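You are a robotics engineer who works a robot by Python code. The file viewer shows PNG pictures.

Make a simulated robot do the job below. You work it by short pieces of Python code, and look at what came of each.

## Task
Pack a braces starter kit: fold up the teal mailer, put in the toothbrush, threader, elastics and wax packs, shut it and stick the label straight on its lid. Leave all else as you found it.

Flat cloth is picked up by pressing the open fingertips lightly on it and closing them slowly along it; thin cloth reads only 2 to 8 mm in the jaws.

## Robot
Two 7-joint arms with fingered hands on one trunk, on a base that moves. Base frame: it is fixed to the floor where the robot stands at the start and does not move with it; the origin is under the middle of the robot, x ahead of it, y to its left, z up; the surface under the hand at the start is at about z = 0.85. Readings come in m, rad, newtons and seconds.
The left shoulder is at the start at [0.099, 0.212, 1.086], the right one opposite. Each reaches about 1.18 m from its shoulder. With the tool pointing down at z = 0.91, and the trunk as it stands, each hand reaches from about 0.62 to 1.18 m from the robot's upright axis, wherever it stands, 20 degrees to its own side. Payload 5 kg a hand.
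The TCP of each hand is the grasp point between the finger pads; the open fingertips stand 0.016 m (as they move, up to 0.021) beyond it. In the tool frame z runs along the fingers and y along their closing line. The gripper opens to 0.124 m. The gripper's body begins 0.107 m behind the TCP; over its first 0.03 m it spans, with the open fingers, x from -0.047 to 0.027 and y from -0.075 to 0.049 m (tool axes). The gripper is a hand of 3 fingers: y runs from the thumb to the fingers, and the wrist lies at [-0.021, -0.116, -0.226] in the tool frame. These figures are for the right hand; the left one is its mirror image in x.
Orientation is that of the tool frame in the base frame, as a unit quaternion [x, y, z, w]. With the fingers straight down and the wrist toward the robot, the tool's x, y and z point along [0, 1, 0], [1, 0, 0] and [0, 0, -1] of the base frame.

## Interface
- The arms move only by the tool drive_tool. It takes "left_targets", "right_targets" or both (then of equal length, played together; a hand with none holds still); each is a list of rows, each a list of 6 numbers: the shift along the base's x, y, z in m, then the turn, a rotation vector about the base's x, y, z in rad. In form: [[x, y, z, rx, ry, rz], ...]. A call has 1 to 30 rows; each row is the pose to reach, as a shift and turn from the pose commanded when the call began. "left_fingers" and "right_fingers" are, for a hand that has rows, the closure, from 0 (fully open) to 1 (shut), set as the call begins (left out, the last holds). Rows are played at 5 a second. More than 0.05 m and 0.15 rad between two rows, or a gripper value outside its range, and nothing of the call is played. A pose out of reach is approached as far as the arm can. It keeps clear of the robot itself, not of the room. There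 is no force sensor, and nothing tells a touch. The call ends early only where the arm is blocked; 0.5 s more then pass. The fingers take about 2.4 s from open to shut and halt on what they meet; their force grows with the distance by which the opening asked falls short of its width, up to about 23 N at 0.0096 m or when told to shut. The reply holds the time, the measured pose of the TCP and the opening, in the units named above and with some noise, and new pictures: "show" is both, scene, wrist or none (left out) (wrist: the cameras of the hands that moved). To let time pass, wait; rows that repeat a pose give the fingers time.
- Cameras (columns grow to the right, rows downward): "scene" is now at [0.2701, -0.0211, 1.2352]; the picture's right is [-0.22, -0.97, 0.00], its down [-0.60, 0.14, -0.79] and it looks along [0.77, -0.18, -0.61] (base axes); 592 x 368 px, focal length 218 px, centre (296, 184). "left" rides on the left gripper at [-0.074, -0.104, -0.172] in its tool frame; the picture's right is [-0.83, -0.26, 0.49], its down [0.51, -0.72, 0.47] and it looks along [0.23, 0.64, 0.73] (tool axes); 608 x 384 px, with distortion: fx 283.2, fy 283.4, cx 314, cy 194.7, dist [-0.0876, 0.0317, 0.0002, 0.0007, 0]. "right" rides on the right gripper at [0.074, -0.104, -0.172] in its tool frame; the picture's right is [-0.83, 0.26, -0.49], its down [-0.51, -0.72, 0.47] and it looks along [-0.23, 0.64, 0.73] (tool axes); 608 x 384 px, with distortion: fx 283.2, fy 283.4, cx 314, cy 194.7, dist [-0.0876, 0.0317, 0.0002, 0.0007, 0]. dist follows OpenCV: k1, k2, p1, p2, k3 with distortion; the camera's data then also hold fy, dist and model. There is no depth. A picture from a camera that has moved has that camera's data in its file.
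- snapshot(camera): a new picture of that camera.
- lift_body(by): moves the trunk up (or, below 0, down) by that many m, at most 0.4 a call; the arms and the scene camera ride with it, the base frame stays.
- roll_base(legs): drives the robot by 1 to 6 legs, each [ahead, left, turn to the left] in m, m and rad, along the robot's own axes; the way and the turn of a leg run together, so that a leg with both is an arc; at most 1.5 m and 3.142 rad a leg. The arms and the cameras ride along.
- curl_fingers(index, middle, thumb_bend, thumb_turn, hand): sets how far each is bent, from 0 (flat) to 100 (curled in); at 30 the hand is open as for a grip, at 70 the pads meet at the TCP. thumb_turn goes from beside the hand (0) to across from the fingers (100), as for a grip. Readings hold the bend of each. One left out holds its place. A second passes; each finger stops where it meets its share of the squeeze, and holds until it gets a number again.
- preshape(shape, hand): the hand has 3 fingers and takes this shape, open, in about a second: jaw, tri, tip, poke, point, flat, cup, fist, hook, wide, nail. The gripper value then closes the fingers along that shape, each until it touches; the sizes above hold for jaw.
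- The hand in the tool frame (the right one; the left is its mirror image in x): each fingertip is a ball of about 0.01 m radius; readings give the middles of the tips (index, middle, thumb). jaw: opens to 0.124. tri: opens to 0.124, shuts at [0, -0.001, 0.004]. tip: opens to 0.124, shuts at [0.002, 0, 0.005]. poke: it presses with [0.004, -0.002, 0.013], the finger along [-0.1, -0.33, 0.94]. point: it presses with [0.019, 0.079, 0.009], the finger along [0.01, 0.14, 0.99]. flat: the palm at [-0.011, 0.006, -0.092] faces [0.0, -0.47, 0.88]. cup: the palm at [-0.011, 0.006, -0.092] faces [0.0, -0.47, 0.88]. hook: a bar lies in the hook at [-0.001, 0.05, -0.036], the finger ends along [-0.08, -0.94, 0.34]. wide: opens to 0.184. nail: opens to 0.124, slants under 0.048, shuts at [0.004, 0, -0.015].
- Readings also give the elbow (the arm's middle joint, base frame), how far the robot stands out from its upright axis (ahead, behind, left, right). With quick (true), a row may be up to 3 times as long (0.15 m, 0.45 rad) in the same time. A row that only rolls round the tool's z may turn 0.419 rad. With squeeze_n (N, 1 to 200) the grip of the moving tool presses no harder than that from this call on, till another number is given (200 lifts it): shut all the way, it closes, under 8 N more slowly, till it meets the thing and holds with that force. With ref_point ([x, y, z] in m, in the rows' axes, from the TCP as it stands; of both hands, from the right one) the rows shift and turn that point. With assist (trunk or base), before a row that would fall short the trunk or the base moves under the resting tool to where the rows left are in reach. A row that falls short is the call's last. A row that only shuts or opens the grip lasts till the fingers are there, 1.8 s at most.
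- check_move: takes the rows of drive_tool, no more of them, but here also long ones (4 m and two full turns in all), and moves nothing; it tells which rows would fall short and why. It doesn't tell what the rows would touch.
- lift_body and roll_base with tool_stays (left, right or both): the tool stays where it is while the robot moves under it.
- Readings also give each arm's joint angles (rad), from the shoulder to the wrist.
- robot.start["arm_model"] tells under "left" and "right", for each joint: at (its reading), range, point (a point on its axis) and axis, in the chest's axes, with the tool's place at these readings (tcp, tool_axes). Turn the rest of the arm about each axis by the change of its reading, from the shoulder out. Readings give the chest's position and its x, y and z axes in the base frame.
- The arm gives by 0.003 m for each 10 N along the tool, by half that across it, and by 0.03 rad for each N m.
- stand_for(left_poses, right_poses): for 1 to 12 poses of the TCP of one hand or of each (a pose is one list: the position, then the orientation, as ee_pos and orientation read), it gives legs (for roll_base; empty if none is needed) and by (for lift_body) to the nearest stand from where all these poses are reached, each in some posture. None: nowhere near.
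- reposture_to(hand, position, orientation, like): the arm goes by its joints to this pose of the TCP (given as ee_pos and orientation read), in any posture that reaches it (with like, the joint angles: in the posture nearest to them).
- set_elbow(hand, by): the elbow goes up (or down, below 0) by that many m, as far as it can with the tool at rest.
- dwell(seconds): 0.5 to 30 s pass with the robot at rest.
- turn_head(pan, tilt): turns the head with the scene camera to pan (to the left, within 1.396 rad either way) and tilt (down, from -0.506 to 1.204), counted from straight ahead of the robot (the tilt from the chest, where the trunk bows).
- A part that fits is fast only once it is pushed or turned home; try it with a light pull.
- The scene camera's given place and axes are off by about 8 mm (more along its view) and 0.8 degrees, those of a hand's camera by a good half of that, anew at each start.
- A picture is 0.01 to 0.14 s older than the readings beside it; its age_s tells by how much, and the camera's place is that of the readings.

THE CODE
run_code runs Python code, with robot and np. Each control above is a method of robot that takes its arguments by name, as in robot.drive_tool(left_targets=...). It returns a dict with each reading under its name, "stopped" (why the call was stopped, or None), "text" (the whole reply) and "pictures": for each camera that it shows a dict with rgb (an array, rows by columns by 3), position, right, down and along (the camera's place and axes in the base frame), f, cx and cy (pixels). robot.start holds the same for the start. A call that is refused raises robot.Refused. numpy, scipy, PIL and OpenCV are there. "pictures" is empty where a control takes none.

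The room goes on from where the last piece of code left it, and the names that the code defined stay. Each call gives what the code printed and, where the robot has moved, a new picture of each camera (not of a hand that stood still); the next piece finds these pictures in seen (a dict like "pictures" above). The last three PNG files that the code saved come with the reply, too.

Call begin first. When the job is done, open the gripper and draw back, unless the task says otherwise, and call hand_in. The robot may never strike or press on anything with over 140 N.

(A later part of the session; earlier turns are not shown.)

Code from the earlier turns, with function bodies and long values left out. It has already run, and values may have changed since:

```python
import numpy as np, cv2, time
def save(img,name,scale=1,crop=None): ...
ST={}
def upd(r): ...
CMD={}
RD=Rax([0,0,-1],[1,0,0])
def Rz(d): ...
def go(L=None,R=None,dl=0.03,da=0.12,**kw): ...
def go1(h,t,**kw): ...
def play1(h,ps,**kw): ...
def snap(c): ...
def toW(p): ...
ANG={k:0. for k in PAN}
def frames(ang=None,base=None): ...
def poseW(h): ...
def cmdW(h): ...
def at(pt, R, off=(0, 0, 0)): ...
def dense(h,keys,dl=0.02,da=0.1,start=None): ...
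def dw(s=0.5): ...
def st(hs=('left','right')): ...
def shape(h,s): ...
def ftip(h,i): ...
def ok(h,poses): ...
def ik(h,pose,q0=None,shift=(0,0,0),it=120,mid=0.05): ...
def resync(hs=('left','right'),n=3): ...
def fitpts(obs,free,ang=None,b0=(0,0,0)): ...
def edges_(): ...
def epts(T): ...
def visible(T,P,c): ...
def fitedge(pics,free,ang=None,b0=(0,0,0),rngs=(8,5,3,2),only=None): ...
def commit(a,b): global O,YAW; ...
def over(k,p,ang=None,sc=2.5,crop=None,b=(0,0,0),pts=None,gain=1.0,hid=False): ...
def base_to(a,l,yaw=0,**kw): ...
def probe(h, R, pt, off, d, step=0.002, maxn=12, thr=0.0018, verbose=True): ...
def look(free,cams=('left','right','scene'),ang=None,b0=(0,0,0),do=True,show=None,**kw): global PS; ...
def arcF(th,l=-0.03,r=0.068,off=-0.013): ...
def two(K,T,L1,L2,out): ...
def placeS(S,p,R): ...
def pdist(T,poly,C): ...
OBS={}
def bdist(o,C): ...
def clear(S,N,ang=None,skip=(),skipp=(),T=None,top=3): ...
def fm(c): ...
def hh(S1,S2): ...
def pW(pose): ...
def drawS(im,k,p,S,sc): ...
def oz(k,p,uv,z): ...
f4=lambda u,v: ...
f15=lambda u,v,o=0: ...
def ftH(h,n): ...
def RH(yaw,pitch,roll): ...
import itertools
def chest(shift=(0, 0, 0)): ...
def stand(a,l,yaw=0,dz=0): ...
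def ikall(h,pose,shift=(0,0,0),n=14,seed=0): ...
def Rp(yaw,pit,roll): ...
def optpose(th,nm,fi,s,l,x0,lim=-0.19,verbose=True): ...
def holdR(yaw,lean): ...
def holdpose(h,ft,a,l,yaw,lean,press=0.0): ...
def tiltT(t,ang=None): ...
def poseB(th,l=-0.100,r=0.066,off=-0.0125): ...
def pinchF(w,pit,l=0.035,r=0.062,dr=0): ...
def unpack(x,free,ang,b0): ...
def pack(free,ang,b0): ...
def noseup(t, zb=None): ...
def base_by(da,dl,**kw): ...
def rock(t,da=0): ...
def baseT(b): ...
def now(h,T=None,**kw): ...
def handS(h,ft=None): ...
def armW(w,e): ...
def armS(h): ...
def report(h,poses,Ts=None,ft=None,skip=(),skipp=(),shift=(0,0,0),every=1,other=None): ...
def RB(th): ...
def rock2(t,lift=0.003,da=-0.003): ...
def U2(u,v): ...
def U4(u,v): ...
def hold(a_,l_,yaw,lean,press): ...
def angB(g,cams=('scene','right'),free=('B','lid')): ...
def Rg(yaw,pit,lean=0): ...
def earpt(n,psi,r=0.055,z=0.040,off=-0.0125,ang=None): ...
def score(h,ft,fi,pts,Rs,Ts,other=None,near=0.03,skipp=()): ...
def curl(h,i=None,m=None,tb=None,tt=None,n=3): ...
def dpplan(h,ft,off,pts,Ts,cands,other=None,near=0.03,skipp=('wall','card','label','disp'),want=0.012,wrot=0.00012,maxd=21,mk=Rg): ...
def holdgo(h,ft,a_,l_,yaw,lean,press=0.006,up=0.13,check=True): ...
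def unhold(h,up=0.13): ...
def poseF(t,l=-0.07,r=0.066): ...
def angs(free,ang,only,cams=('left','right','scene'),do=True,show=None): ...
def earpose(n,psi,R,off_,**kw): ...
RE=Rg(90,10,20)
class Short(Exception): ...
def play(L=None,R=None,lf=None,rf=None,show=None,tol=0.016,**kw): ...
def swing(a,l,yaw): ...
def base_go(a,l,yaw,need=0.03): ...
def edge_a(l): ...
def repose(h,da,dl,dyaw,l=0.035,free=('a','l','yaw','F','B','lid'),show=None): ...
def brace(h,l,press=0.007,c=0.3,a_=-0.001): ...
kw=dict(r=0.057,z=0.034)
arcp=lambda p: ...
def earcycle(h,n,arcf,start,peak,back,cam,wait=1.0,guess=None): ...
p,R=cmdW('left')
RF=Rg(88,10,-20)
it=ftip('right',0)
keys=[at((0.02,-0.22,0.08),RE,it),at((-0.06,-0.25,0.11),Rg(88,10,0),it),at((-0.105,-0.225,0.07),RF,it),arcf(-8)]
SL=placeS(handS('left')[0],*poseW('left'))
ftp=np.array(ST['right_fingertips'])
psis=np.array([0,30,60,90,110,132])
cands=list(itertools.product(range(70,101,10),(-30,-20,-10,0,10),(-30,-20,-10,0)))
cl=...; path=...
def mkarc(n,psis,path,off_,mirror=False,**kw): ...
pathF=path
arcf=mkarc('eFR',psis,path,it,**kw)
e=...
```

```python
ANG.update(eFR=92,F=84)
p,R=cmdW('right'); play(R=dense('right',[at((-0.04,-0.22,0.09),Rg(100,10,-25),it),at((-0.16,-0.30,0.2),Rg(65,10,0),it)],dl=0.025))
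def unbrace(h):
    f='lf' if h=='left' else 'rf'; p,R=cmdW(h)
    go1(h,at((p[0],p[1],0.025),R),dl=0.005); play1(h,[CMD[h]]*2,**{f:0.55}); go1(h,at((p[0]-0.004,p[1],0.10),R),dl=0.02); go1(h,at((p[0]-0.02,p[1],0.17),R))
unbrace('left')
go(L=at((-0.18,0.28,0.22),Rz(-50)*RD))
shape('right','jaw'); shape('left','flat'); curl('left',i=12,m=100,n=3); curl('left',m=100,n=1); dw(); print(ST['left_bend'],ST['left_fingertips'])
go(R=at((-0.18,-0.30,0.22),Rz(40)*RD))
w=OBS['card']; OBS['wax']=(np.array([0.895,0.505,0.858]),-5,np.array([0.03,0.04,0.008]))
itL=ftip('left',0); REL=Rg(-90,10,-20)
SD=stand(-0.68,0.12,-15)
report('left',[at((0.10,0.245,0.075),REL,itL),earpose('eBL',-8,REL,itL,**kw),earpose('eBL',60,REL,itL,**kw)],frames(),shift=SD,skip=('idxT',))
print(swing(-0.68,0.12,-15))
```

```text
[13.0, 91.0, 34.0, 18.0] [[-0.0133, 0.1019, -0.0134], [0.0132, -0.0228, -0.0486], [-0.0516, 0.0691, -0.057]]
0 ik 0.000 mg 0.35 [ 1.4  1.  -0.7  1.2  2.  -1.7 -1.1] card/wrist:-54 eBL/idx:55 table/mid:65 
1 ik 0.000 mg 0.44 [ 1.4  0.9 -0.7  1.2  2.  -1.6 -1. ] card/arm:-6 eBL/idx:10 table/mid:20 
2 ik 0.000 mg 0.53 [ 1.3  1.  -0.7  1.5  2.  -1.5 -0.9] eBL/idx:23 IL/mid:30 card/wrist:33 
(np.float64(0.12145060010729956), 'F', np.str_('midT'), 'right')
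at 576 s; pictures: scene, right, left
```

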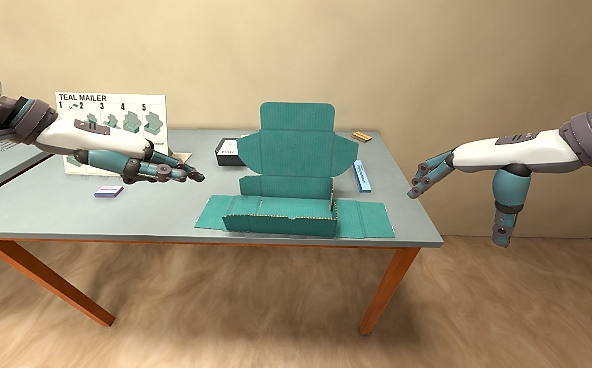

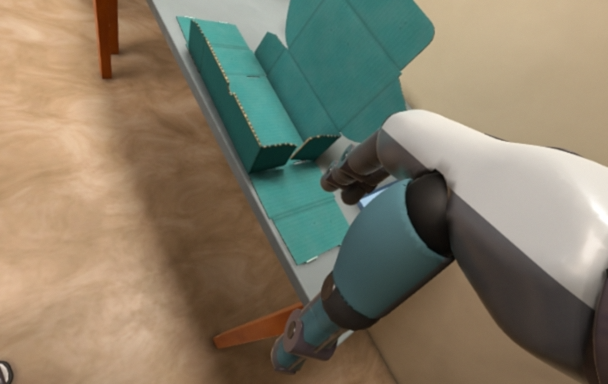

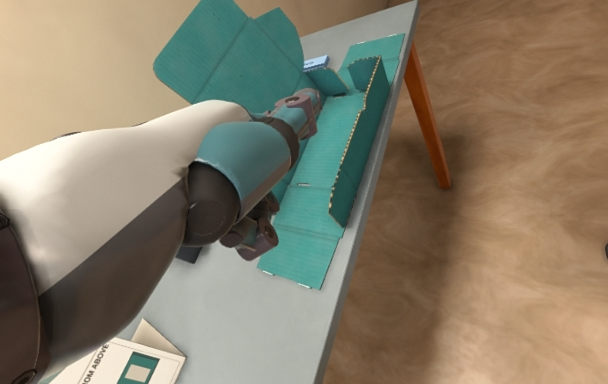

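```python
c0,cy,_=OBS['card']; b0=c0-Rz(cy).apply([0.08,0,0]); b0[2]=0.85
OBS['card']=(b0+Rz(cy).apply([0.10,0,0.06]),cy,np.array([0.10,0.208,0.06])); OBS['card2']=(b0+Rz(cy).apply([0.125,0,0.2]),cy,np.array([0.07,0.208,0.08]))
base_go(-0.69,0.01,-15); r=upd(robot.turn_head(pan=0.1,tilt=0.68))
a,b=look(['a','l','yaw','F','B','lid','eBR','eFR'])
repose('right',0.0,-0.11,1.5,l=-0.035,show=['scene'])
print([round(edge_a(l),3) for l in(-0.29,0,0.29)],toW(OBS['tb'][0]))
```

```text
swing (np.float64(0.13642651854940782), 'F', np.str_('idxT'), 'right')
base [-0.6897  0.0046  0.    ] -13.61617453388257
edgefit {'a': -1.8, 'l': 1.2, 'yaw': -0.3, 'F': 84.8, 'B': 78.0, 'lid': 2.7, 'eBR': 93.3, 'eFR': 90.5} n 1168 med 0.29
O [ 0.6686 -0.1335  0.85  ] YAW -13.85 {'F': 84.8, 'B': 78.0, 'lid': 2.7, 'eFR': 90.5, 'eBR': 93.3, 'dR': 1.0}
right hand would fall short: row 1, 2, 3 (row 1: joint 4 at its end (1 is at the shoulder); short by 0.336 m and 0.227 rad; another posture of the arm reaches the last pose; with assist the robot looks for a place from which the rows are in reach)
right fingertips at the last pose, as now bent (base frame): [[0.625, -0.264, 0.993], [0.621, -0.289, 0.993], [0.482, -0.242, 0.988]]
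Traceback (most recent call last):
  File "code88", line 6, in <module>
    repose('right',0.0,-0.11,1.5,l=-0.035,show=['scene'])
    ~~~~~~^^^^^^^^^^^^^^^^^^^^^^^^^^^^^^^^^^^^^^^^^^^^^^^
  File "code78", line 12, in repose
    if not t.startswith('every'): raise Short()
                                  ^^^^^^^^^^^^^
Short
at 582 s; pictures: scene, right, left
```

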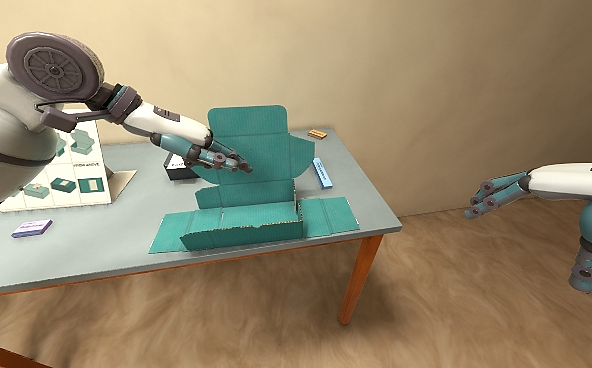

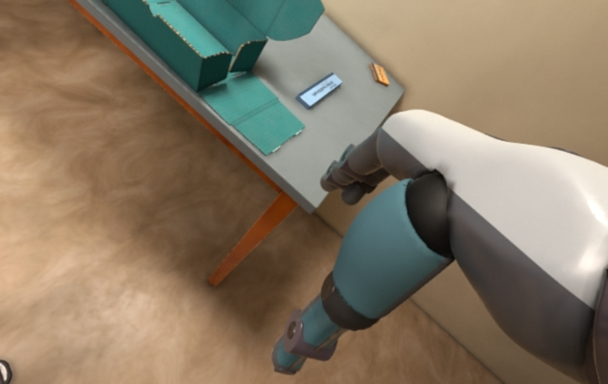

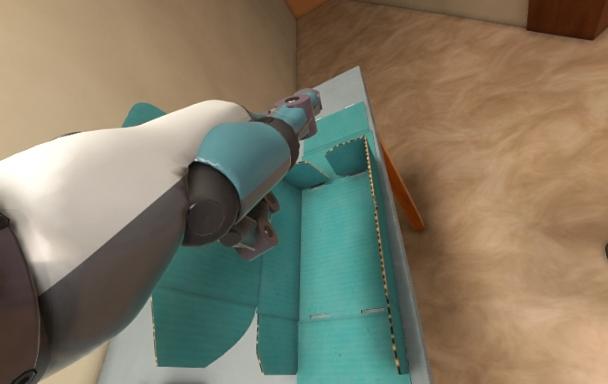

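```python
st()
go(L=at((-0.08,0.22,0.22),Rg(-75,5,-10),itL))
k=[at((-0.10,-0.40,0.22),Rz(15)*RD),at((-0.06,-0.15,0.2),Rz(0)*RD)]; print(ok('right',k)); play(R=dense('right',k,dl=0.03))
repose('right',0.0,-0.11,1.5,l=-0.035,show=['scene'])
print([round(edge_a(l),3) for l in(-0.29,0,0.29)],toW(OBS['tb'][0]))
```

```text
left W [-0.0654  0.1057  0.2191] err mm [0.1 0.  0. ] rot [-0.  0. -0.] gap 0.0519 bend [13.0, 100.0, 34.0, 18.0] 
   tips [[-0.0486, 0.0044, 0.2329], [-0.0547, 0.1182, 0.2887], [-0.0947, 0.0249, 0.2765]] 
   q [1.367, 1.115, -0.487, 2.168, 1.646, -1.433, -0.143] elb [-0.28  0.55  0.23]
right W [-0.292  -0.4248  0.2221] err mm [-0.  0.  0.] rot [-0. -0.  0.] gap 0.1222 bend [30.0, 30.0, 30.0, 97.0] 
   tips [[-0.227, -0.3956, 0.2174], [-0.2183, -0.4186, 0.217], [-0.3617, -0.446, 0.2201]] 
   q [0.679, 2.353, -0.307, 2.454, 2.08, -0.314, -0.003] elb [-0.76 -0.56  0.68]
every row is in reach
right hand would fall short: row 1, 2, 3 (row 1: joint 2 at its end (1 is at the shoulder); short by 0.072 m and 0.035 rad; another posture of the arm reaches the last pose; with assist the robot looks for a place from which the rows are in reach)
right fingertips at the last pose, as now bent (base frame): [[0.625, -0.264, 0.993], [0.621, -0.289, 0.993], [0.482, -0.242, 0.988]]
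Traceback (most recent call last):
  File "code89", line 5, in <module>
    repose('right',0.0,-0.11,1.5,l=-0.035,show=['scene'])
    ~~~~~~^^^^^^^^^^^^^^^^^^^^^^^^^^^^^^^^^^^^^^^^^^^^^^^
  File "code78", line 12, in repose
    if not t.startswith('every'): raise Short()
                                  ^^^^^^^^^^^^^
Short
at 588 s; pictures: scene, right, left
```

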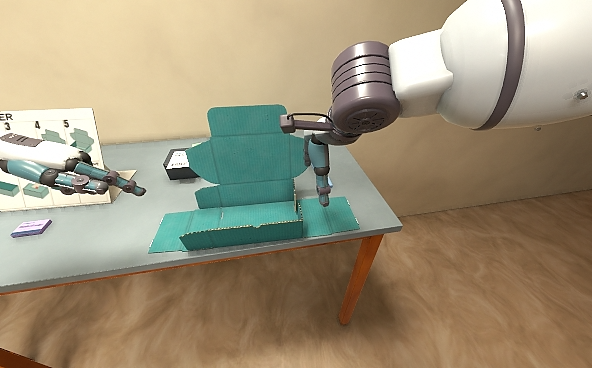

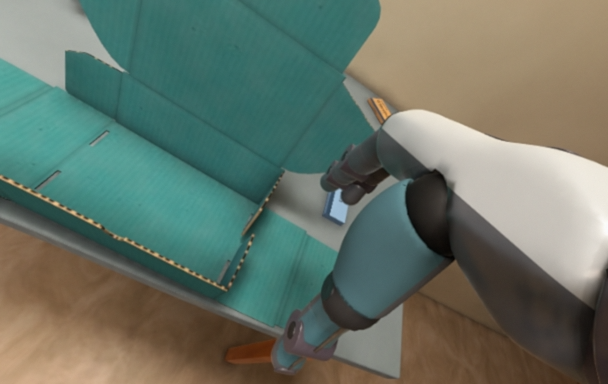

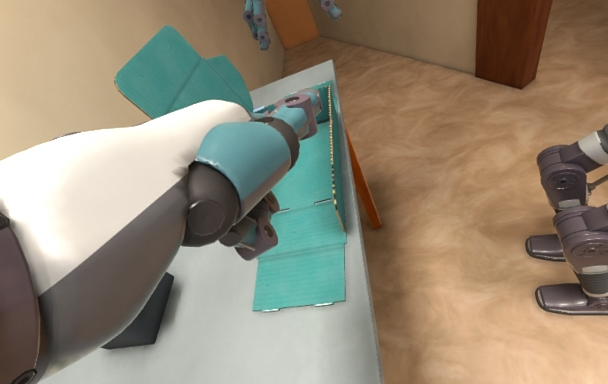

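```python
def repost(h,like=[1.7,0.85,-0.8,1.8,1.2,-1.5,0.3]):
    p,R=CMD[h]
    r=upd(robot.reposture_to(hand=h,position=p.tolist(),orientation=R.as_quat().tolist(),like=like)); print(r['stopped']); resync([h]); st([h])
go(R=at((-0.13,-0.42,0.28),Rz(10)*RD)); st(['right'])
repost('right')
k=[at((-0.08,-0.15,0.2),Rz(0)*RD)]; print(ok('right',k)); play(R=dense('right',k,dl=0.03)); st(['right'])
repose('right',0.0,-0.11,1.5,l=-0.035,show=['scene'])
print([round(edge_a(l),3) for l in(-0.29,0,0.29)],toW(OBS['tb'][0]))
```

```text
right W [-0.1305 -0.4231  0.2795] err mm [-0.5 -3.1 -0.5] rot [ 0.3 -0.4 -0.2] gap 0.1222 bend [30.0, 30.0, 30.0, 97.0] 
   tips [[-0.0622, -0.4029, 0.2762], [-0.0574, -0.4259, 0.2747], [-0.2023, -0.4355, 0.2768]] 
   q [-0.389, 1.89, 1.155, 2.136, 1.557, -1.066, 0.515] elb [-0.62 -0.69  0.46]
None
right W [-0.1298 -0.4205  0.2789] err mm [-0.1 -0.  -0.1] rot [ 0.  0. -0.] gap 0.1222 bend [30.0, 30.0, 30.0, 97.0] 
   tips [[-0.0616, -0.4, 0.2753], [-0.0567, -0.4229, 0.2738], [-0.2015, -0.4333, 0.2765]] 
   q [-1.18, 1.913, 2.1, 2.136, 1.443, -1.361, 0.496] elb [-0.58 -0.7   0.34]
every row is in reach
right W [-0.0787 -0.1499  0.2026] err mm [1.3 0.1 2.6] rot [-0.   0.3  0. ] gap 0.1222 bend [30.0, 30.0, 30.0, 97.0] 
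   tips [[-0.008, -0.1417, 0.1983], [-0.0072, -0.1651, 0.1968], [-0.1516, -0.15, 0.2009]] 
   q [-0.834, 2.449, 1.536, 2.211, 1.138, -1.388, 1.344] elb [-0.35 -0.58  0.43]
right hand would fall short: row 1, 2, 3 (row 1: joint 2 at its end (1 is at the shoulder); short by 0.07 m and 0.035 rad; another posture of the arm reaches the last pose; with assist the robot looks for a place from which the rows are in reach)
right fingertips at the last pose, as now bent (base frame): [[0.626, -0.264, 0.995], [0.622, -0.287, 0.994], [0.484, -0.241, 0.99]]
Traceback (most recent call last):
  File "code90", line 8, in <module>
    repose('right',0.0,-0.11,1.5,l=-0.035,show=['scene'])
    ~~~~~~^^^^^^^^^^^^^^^^^^^^^^^^^^^^^^^^^^^^^^^^^^^^^^^
  File "code78", line 12, in repose
    if not t.startswith('every'): raise Short()
                                  ^^^^^^^^^^^^^
Short
at 603 s; pictures: scene, right
```

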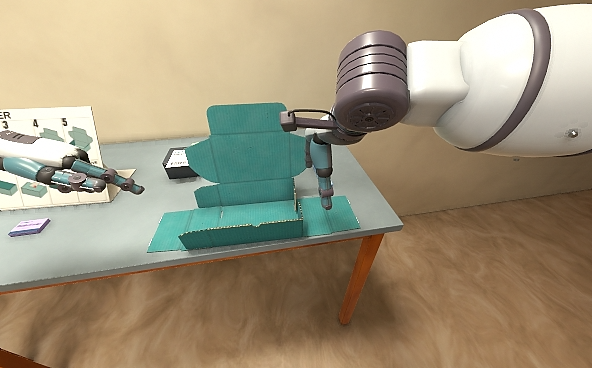

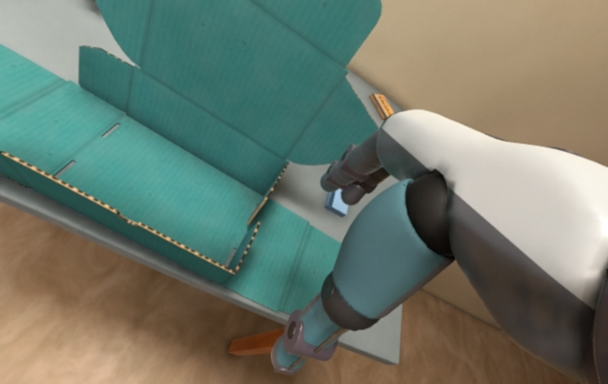

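```python
for P,yw in(((-0.02,-0.40,0.26),15),((-0.05,-0.36,0.22),15),((0.03,-0.42,0.25),25)):
    ps=at(P,Rz(yw)*RD); q,e,mg,pts=ik('right',ps,[1.7,0.85,-0.8,1.8,1.2,-1.5,0.3]); print(P,q.round(2),round(e,4),round(mg,2),pts[3], ok('right',[ps]))
```

```text
(-0.02, -0.4, 0.26) [ 1.71  0.9  -0.75  1.89  1.27 -1.52  0.32] 0.0 0.49 [-0.4502 -0.6451  0.2541] every row is in reach
(-0.05, -0.36, 0.22) [ 1.64  0.92 -0.76  2.03  1.22 -1.49  0.42] 0.0 0.48 [-0.4657 -0.6479  0.2351] every row is in reach
(0.03, -0.42, 0.25) [ 1.73  0.83 -0.76  1.69  1.35 -1.47  0.03] 0.0 0.53 [-0.4217 -0.6291  0.2522] every row is in reach
at 603 s; pictures: scene
```

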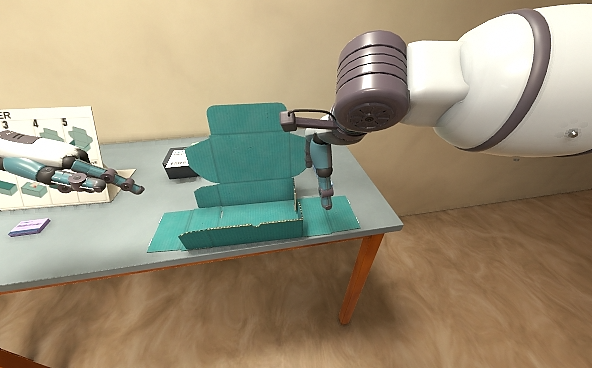

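```python
play(R=dense('right',[at((-0.08,-0.33,0.26),Rz(10)*RD),at((0.0,-0.48,0.27),Rz(15)*RD)]))
q,e,mg,pts=ik('right',CMD['right'],[1.7,0.85,-0.8,1.8,1.2,-1.5,0.3]); print(q,ST['right_joint angles'])
repost('right',q.tolist())
```

```text
[ 1.7207  0.9396 -0.7271  1.7359  1.3192 -1.4892  0.1386] [-0.846, 2.056, 1.611, 1.73, 1.592, -1.14, 0.183]
None
right W [ 0.0015 -0.4794  0.2712] err mm [ 0. -0.  0.] rot [0. 0. 0.] gap 0.1222 bend [30.0, 30.0, 30.0, 97.0] 
   tips [[0.0676, -0.4532, 0.2674], [0.0745, -0.4756, 0.266], [-0.069, -0.4983, 0.269]] 
   q [1.806, 0.983, -0.852, 1.737, 1.368, -1.428, 0.157] elb [-0.47 -0.66  0.29]
at 618 s; pictures: scene, right
```

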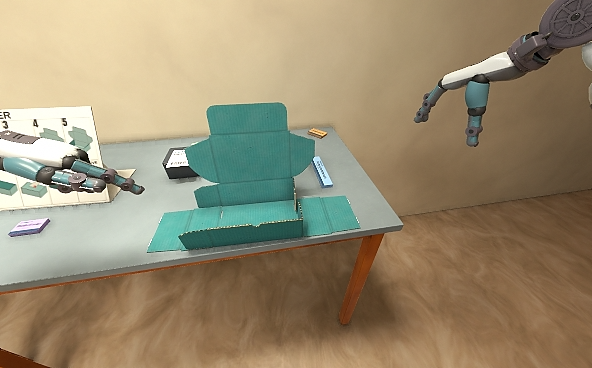

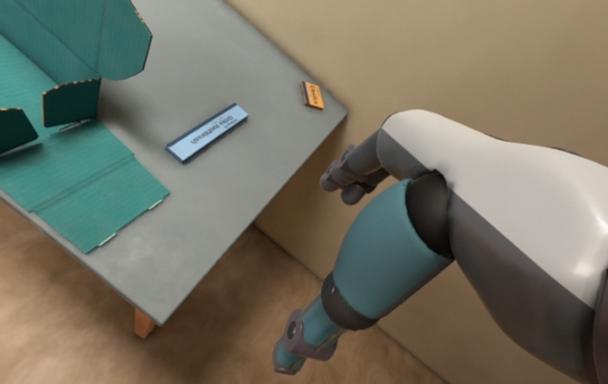

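```python
k=[at((-0.05,-0.33,0.22),Rz(10)*RD),at((-0.07,-0.15,0.17),RD)]; print(ok('right',k)); play(R=dense('right',k,dl=0.03)); st(['right'])
repose('right',0.0,-0.11,1.5,l=-0.035,show=['scene'])
print([round(edge_a(l),3) for l in(-0.29,0,0.29)],toW(OBS['tb'][0]))
```

```text
every row is in reach
right W [-0.0714 -0.1515  0.1683] err mm [-1.4 -1.5 -1.7] rot [ 0.3 -0.1  0. ] gap 0.1222 bend [30.0, 30.0, 30.0, 97.0] 
   tips [[-0.0007, -0.1433, 0.1645], [0.0002, -0.1666, 0.1629], [-0.1443, -0.1516, 0.1661]] 
   q [1.765, 0.611, -1.098, 2.21, 0.887, -1.709, 1.122] elb [-0.34 -0.56  0.23]
every row is in reach
edgefit {'a': -8.4, 'l': -108.7, 'yaw': 3.9, 'F': 86.8, 'B': 80.9, 'lid': -1.3} n 852 med 0.24
O [ 0.6343 -0.237   0.85  ] YAW -9.93 {'F': 86.8, 'B': 80.9, 'lid': -1.3, 'eFR': 90.5, 'eBR': 93.3, 'dR': 1.0}
[np.float64(-0.082), np.float64(-0.074), np.float64(-0.066)] [ 0.2056 -0.1399  0.01  ]
at 636 s; pictures: scene, right, b.png
```

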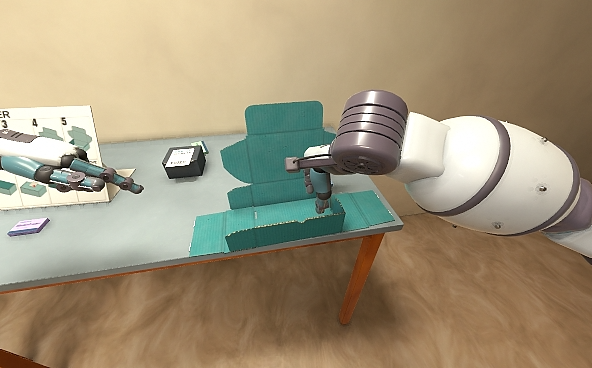

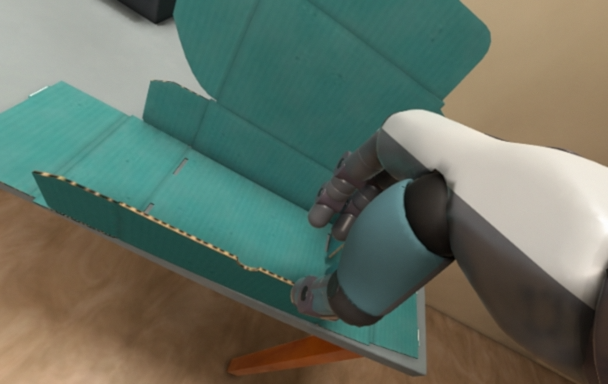

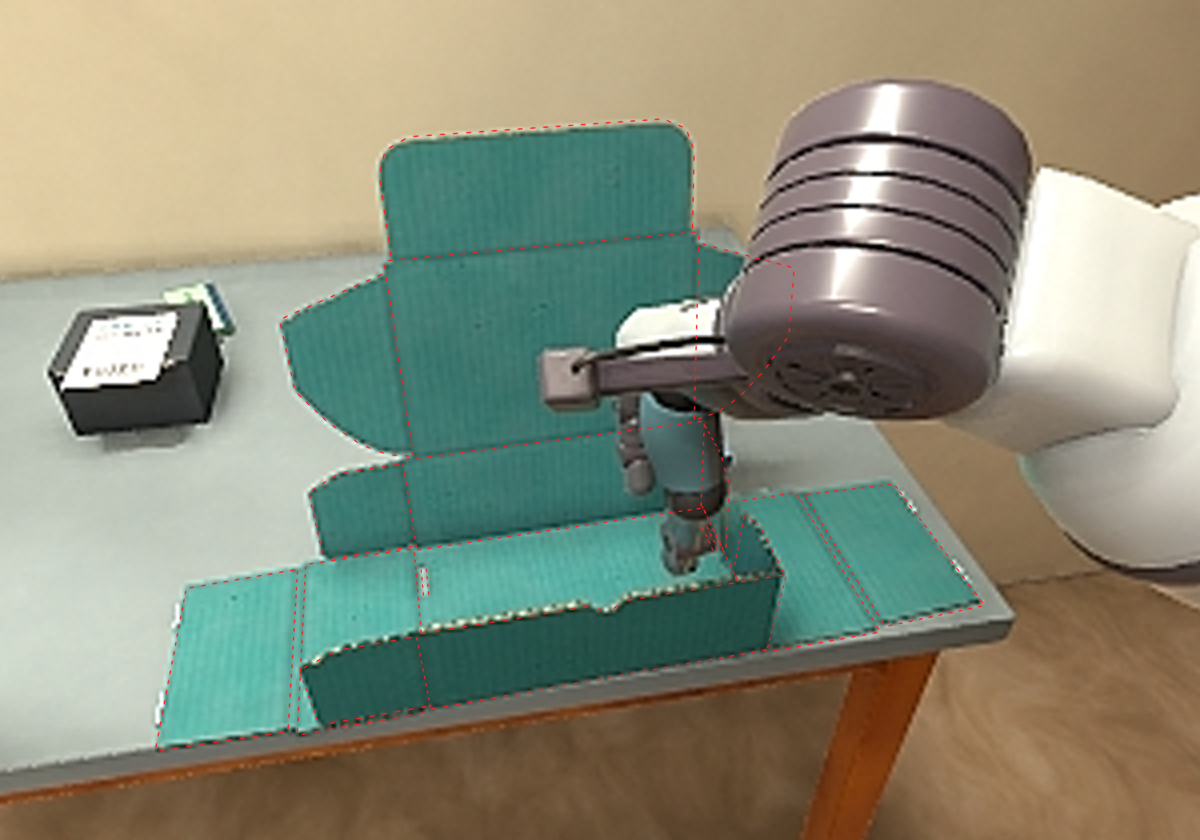

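```python
ANG['lid']=2
brace('right',0.03,a_=-0.005)
a,b=look(['a','l','yaw','F','B','lid'],cams=('right','scene'))
itL=ftip('left',0); arcp=lambda p: earpose('eBL',p,REL,itL,**kw)
keys=[at((0.0,0.30,0.14),Rg(-80,10,-15),itL),at((0.10,0.235,0.07),REL,itL),arcp(-8)]
SR=placeS(handS('right')[0],*poseW('right'))
report('left',keys,frames(),other=SR); report('left',[arcp(p) for p in(40,90,130)],[frames({'eBL':p}) for p in(40,90,130)],other=SR,skip=('idxT',))
print(ok('left',keys+[arcp(60),arcp(130)]))
```

```text
every row is in reach
right W [-0.0066  0.0287  0.018 ] err mm [-1.6 -1.3  6.5] rot [ 0.3 -0.2 -0. ] gap 0.088 bend [42.0, 42.0, 41.0, 99.0] 
   tips [[0.0463, 0.0376, 0.0129], [0.0471, 0.0135, 0.0152], [-0.0621, 0.0283, 0.0142]] 
   q [1.651, 0.485, -1.314, 2.014, 0.648, -1.475, 1.114] elb [-0.33 -0.37  0.17]
edgefit {'a': -2.2, 'l': 0.8, 'yaw': 0.7, 'F': 88.9, 'B': 78.5, 'lid': 5.5} n 603 med 0.29
O [ 0.6323 -0.2358  0.85  ] YAW -9.2 {'F': 88.9, 'B': 78.5, 'lid': 5.5, 'eFR': 90.5, 'eBR': 93.3, 'dR': 1.0}
0 ik 0.000 mg 0.54 [ 0.9  1.5 -0.5  1.8  2.3 -1.2 -0.9] IL/idxT:127 table/idxT:130 eFL/idxT:141 hh 201
1 ik 0.000 mg 0.39 [ 1.3  1.  -0.6  1.4  2.  -1.6 -0.9] eBL/idxT:34 table/idxT:59 card2/wrist:60 hh 183
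2 ik 0.000 mg 0.46 [ 1.3  0.9 -0.6  1.4  1.9 -1.5 -0.9] eBL/idxT:8 table/idxT:20 SL/idxT:26 hh 125
0 ik 0.000 mg 0.49 [ 1.2  0.9 -0.5  1.5  1.9 -1.5 -0.8] eBL/idx:7 table/mid:30 IL/mid:31 hh 113
1 ik 0.000 mg 0.55 [ 1.1  0.9 -0.5  1.6  1.9 -1.5 -0.7] eBL/idx:9 dL/mid:31 SL/mid:33 hh 77
2 ik 0.000 mg 0.56 [ 1.2  0.9 -0.6  1.6  1.8 -1.4 -0.7] dL/palm:1 eBL/idx:6 B/idx:32 hh 38
every row is in reach
at 643 s; pictures: scene, right
```

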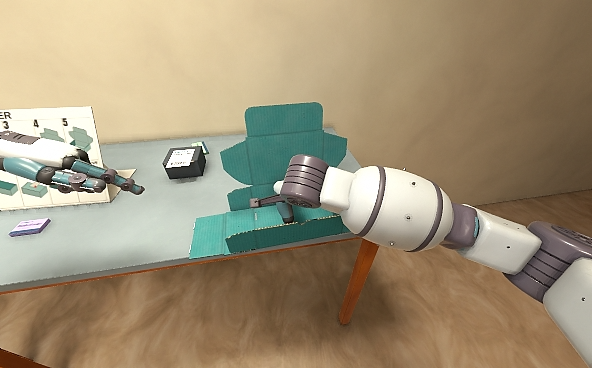

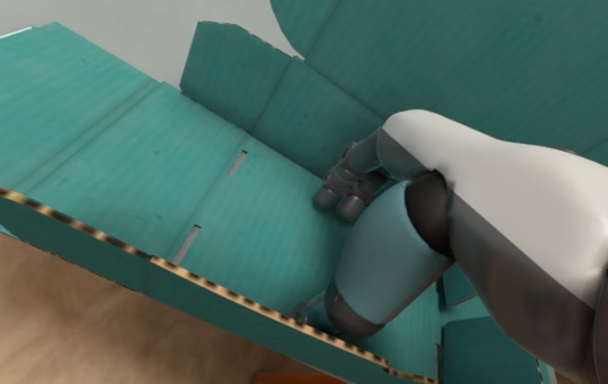

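```python
import time, inspect
print(ANG)
print(cmdW('left'), cmdW('right'))
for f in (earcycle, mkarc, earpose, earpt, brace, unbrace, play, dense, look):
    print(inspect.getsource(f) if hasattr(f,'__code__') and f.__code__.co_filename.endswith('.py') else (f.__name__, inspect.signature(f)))
```

```text
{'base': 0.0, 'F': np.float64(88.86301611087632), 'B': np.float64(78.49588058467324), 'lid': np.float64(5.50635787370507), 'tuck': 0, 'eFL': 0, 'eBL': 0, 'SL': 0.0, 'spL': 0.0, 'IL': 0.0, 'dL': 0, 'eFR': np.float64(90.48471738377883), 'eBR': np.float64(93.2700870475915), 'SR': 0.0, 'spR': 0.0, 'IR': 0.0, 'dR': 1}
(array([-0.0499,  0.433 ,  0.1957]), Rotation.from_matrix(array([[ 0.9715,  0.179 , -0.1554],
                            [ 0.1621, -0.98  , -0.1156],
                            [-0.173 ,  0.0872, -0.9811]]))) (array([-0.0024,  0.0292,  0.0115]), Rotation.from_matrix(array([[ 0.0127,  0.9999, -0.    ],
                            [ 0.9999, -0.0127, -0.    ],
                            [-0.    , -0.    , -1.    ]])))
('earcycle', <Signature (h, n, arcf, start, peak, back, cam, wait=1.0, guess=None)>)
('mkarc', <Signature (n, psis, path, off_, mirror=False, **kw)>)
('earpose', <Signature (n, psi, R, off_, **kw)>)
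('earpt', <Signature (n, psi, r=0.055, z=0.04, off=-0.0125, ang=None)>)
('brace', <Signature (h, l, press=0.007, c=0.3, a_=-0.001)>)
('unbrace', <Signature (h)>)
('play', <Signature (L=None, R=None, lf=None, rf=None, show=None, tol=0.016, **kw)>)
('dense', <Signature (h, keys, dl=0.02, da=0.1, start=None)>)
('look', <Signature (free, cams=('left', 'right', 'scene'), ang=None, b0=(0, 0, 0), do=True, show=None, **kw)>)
at 643 s; pictures: none, as the robot has not moved
```

```python
print(ftip('left',0), itL)
print([toW(k[0]).round(3) for k in keys])
print(ok('left',dense('left',keys,dl=0.06)[:30]))
play(L=dense('left',keys,dl=0.025))
st(['left'])
play(L=[arcp(p) for p in range(0,71,7)])
st(['left'])
save(over('left',snap('left'),{'eBL':70},sc=2),'a.png');save(over('right',snap('right'),{'eBL':70},sc=2),'b.png');save(over('scene',snap('scene'),{'eBL':70},sc=4,crop=(150,60,450,260)),'c.png')
```

```text
[-0.0133  0.1019 -0.0134] [-0.0133  0.1019 -0.0134]
[array([-0.008,  0.398,  0.106]), array([0.108, 0.332, 0.035]), array([ 0.111,  0.271, -0.004])]
every row is in reach
left W [ 0.1119  0.2716 -0.0032] err mm [1.3 1.  0.6] rot [ 0.3  0.2 -0.1] gap 0.0521 bend [13.0, 100.0, 34.0, 18.0] 
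   tips [[0.1039, 0.1741, 0.0309], [0.1488, 0.2903, 0.0552], [0.0831, 0.2155, 0.0787]] 
   q [1.304, 0.913, -0.668, 1.361, 1.948, -1.52, -0.93] elb [-0.19  0.61  0.15]
left W [0.0437 0.2464 0.0089] err mm [ 1.3 -0.7 -1.2] rot [ 0.1  0.1 -0. ] gap 0.0489 bend [16.0, 100.0, 34.0, 18.0] 
   tips [[0.0297, 0.1549, 0.0404], [0.0806, 0.2653, 0.0673], [0.0148, 0.1906, 0.091]] 
   q [1.201, 0.998, -0.644, 1.613, 1.972, -1.407, -0.812] elb [-0.22  0.65  0.15]
at 650 s; pictures: scene, right, left, a.png, b.png, c.png
```

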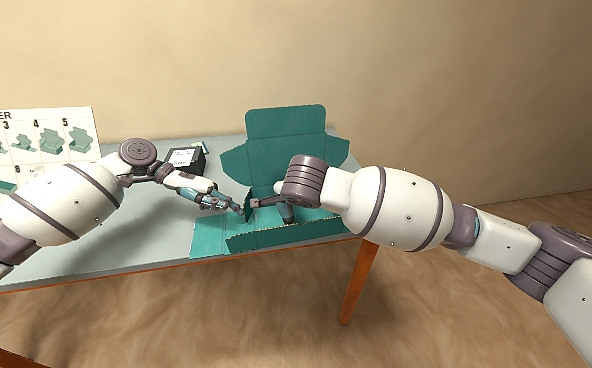

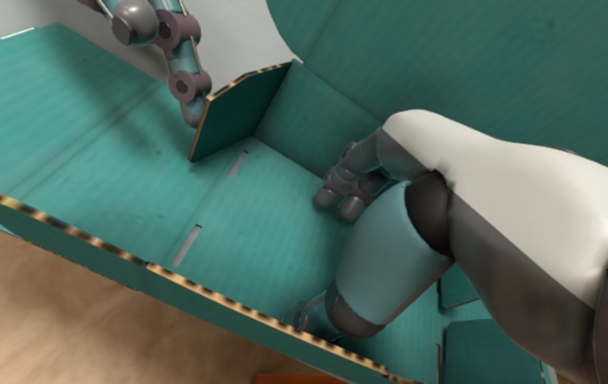

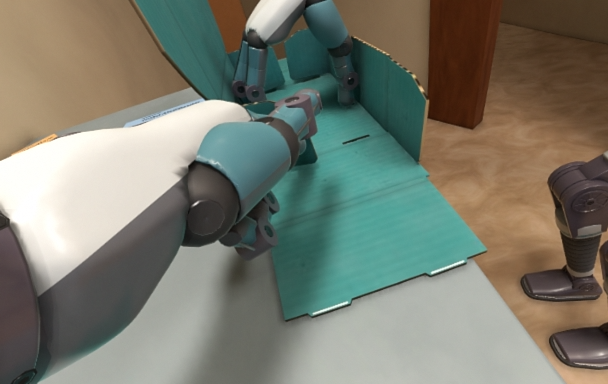

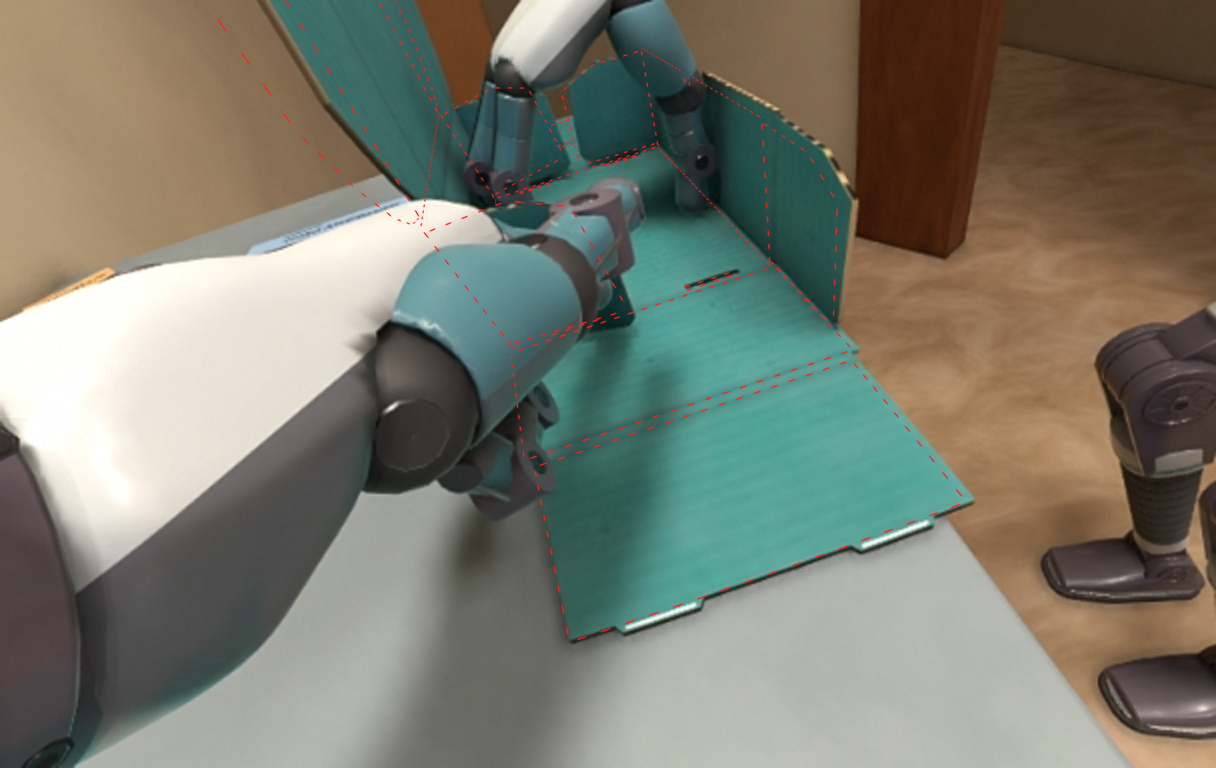

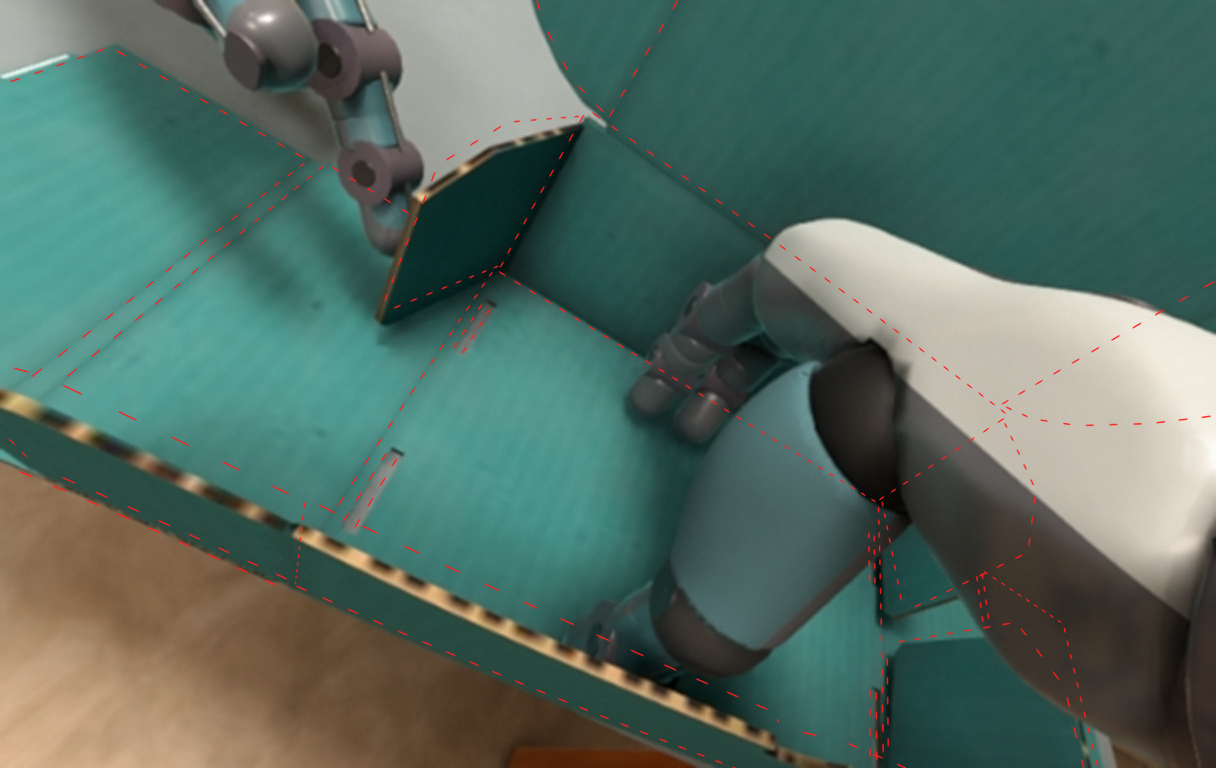

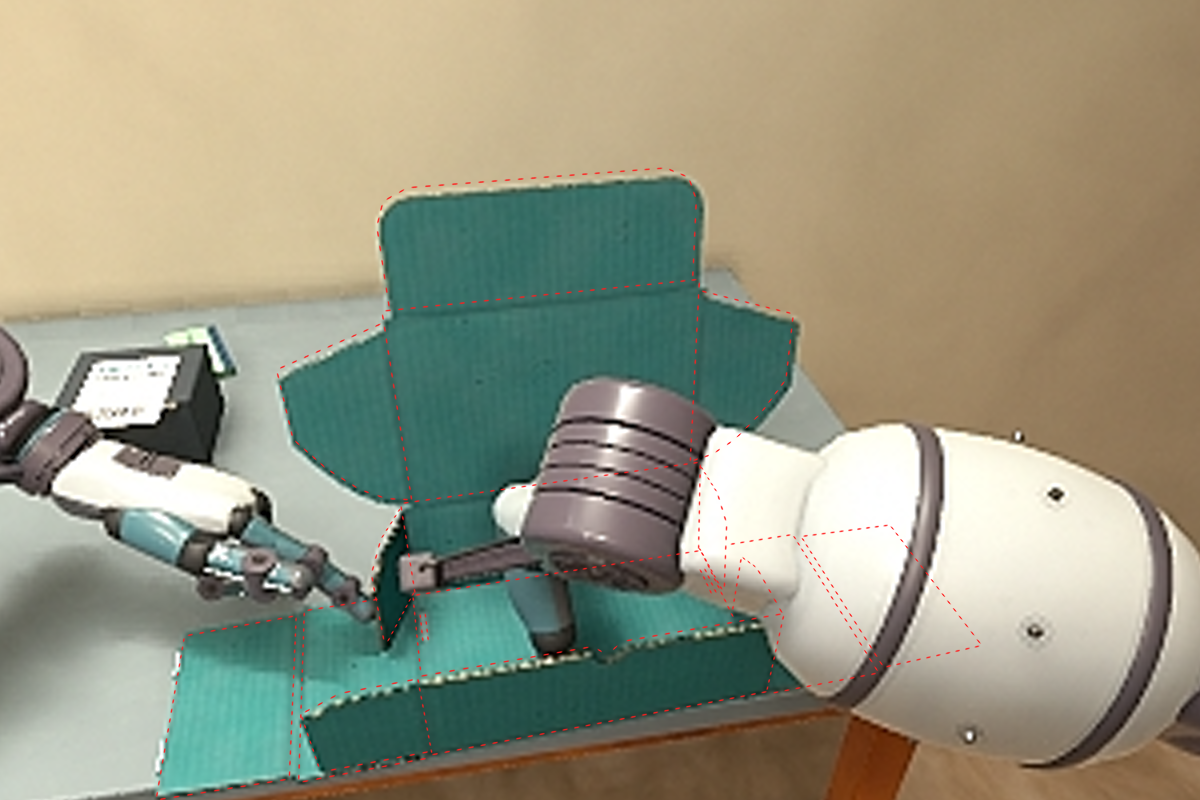

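```python
earcycle('left','eBL',arcp,77,128,64,'right')
print(ANG['eBL'], ftip('left',0))
```

```text
edgefit {'eBL': 123.7} n 14 med 0.5
edgefit {'eBL': 86.2} n 16 med 0.18
86.24676198469189 [-0.0189  0.0971 -0.0104]
at 655 s; pictures: scene, left, a.png
```

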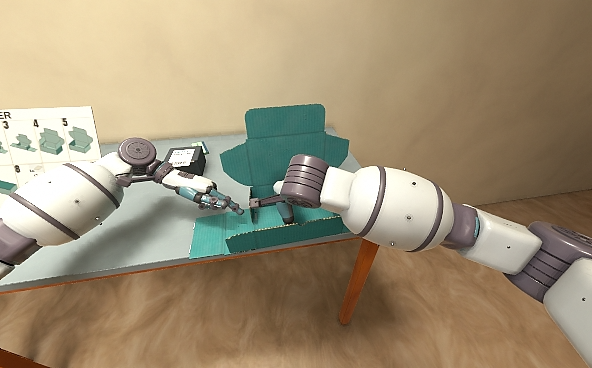

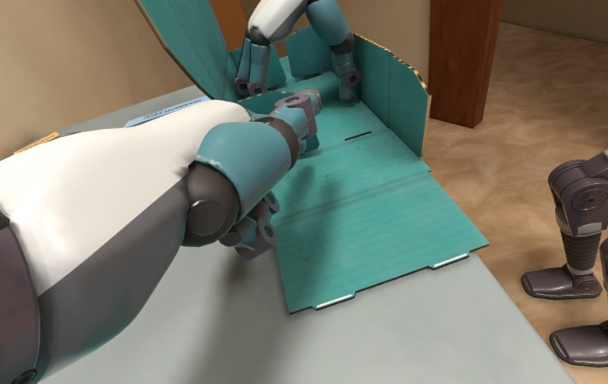

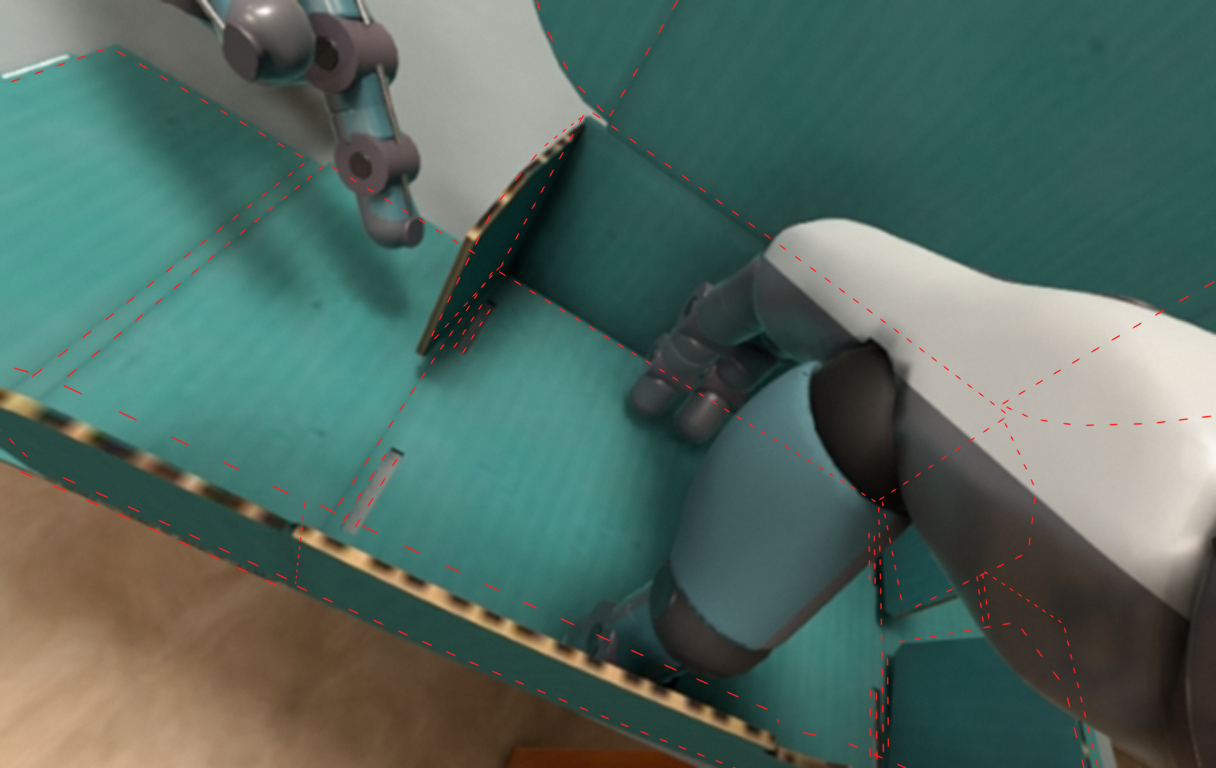

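```python
itL=ftip('left',0)
earcycle('left','eBL',arcp,70,127,60,'right')
print(ANG['eBL'], ftip('left',0))
itL=ftip('left',0)
print(psis); print(pathF)
arcFL=mkarc('eFL',psis,pathF,itL,mirror=True,**kw)
print(toW(arcFL(-8)[0]), cmdW('left')[0])
```

```text
edgefit {'eBL': 124.6} n 22 med 0.29
edgefit {'eBL': 91.8} n 14 med 0.5
91.80356654342842 [-0.0194  0.0966 -0.0094]
[  0  30  60  90 110 132]
[(100, 10, -30), (100, 10, -30), (100, 10, -30), (100, 10, -30), (100, 10, -20), (100, 10, -10)]
[-0.0592  0.2634  0.0199] [0.0547 0.2506 0.0106]
at 661 s; pictures: scene, left, a.png
```

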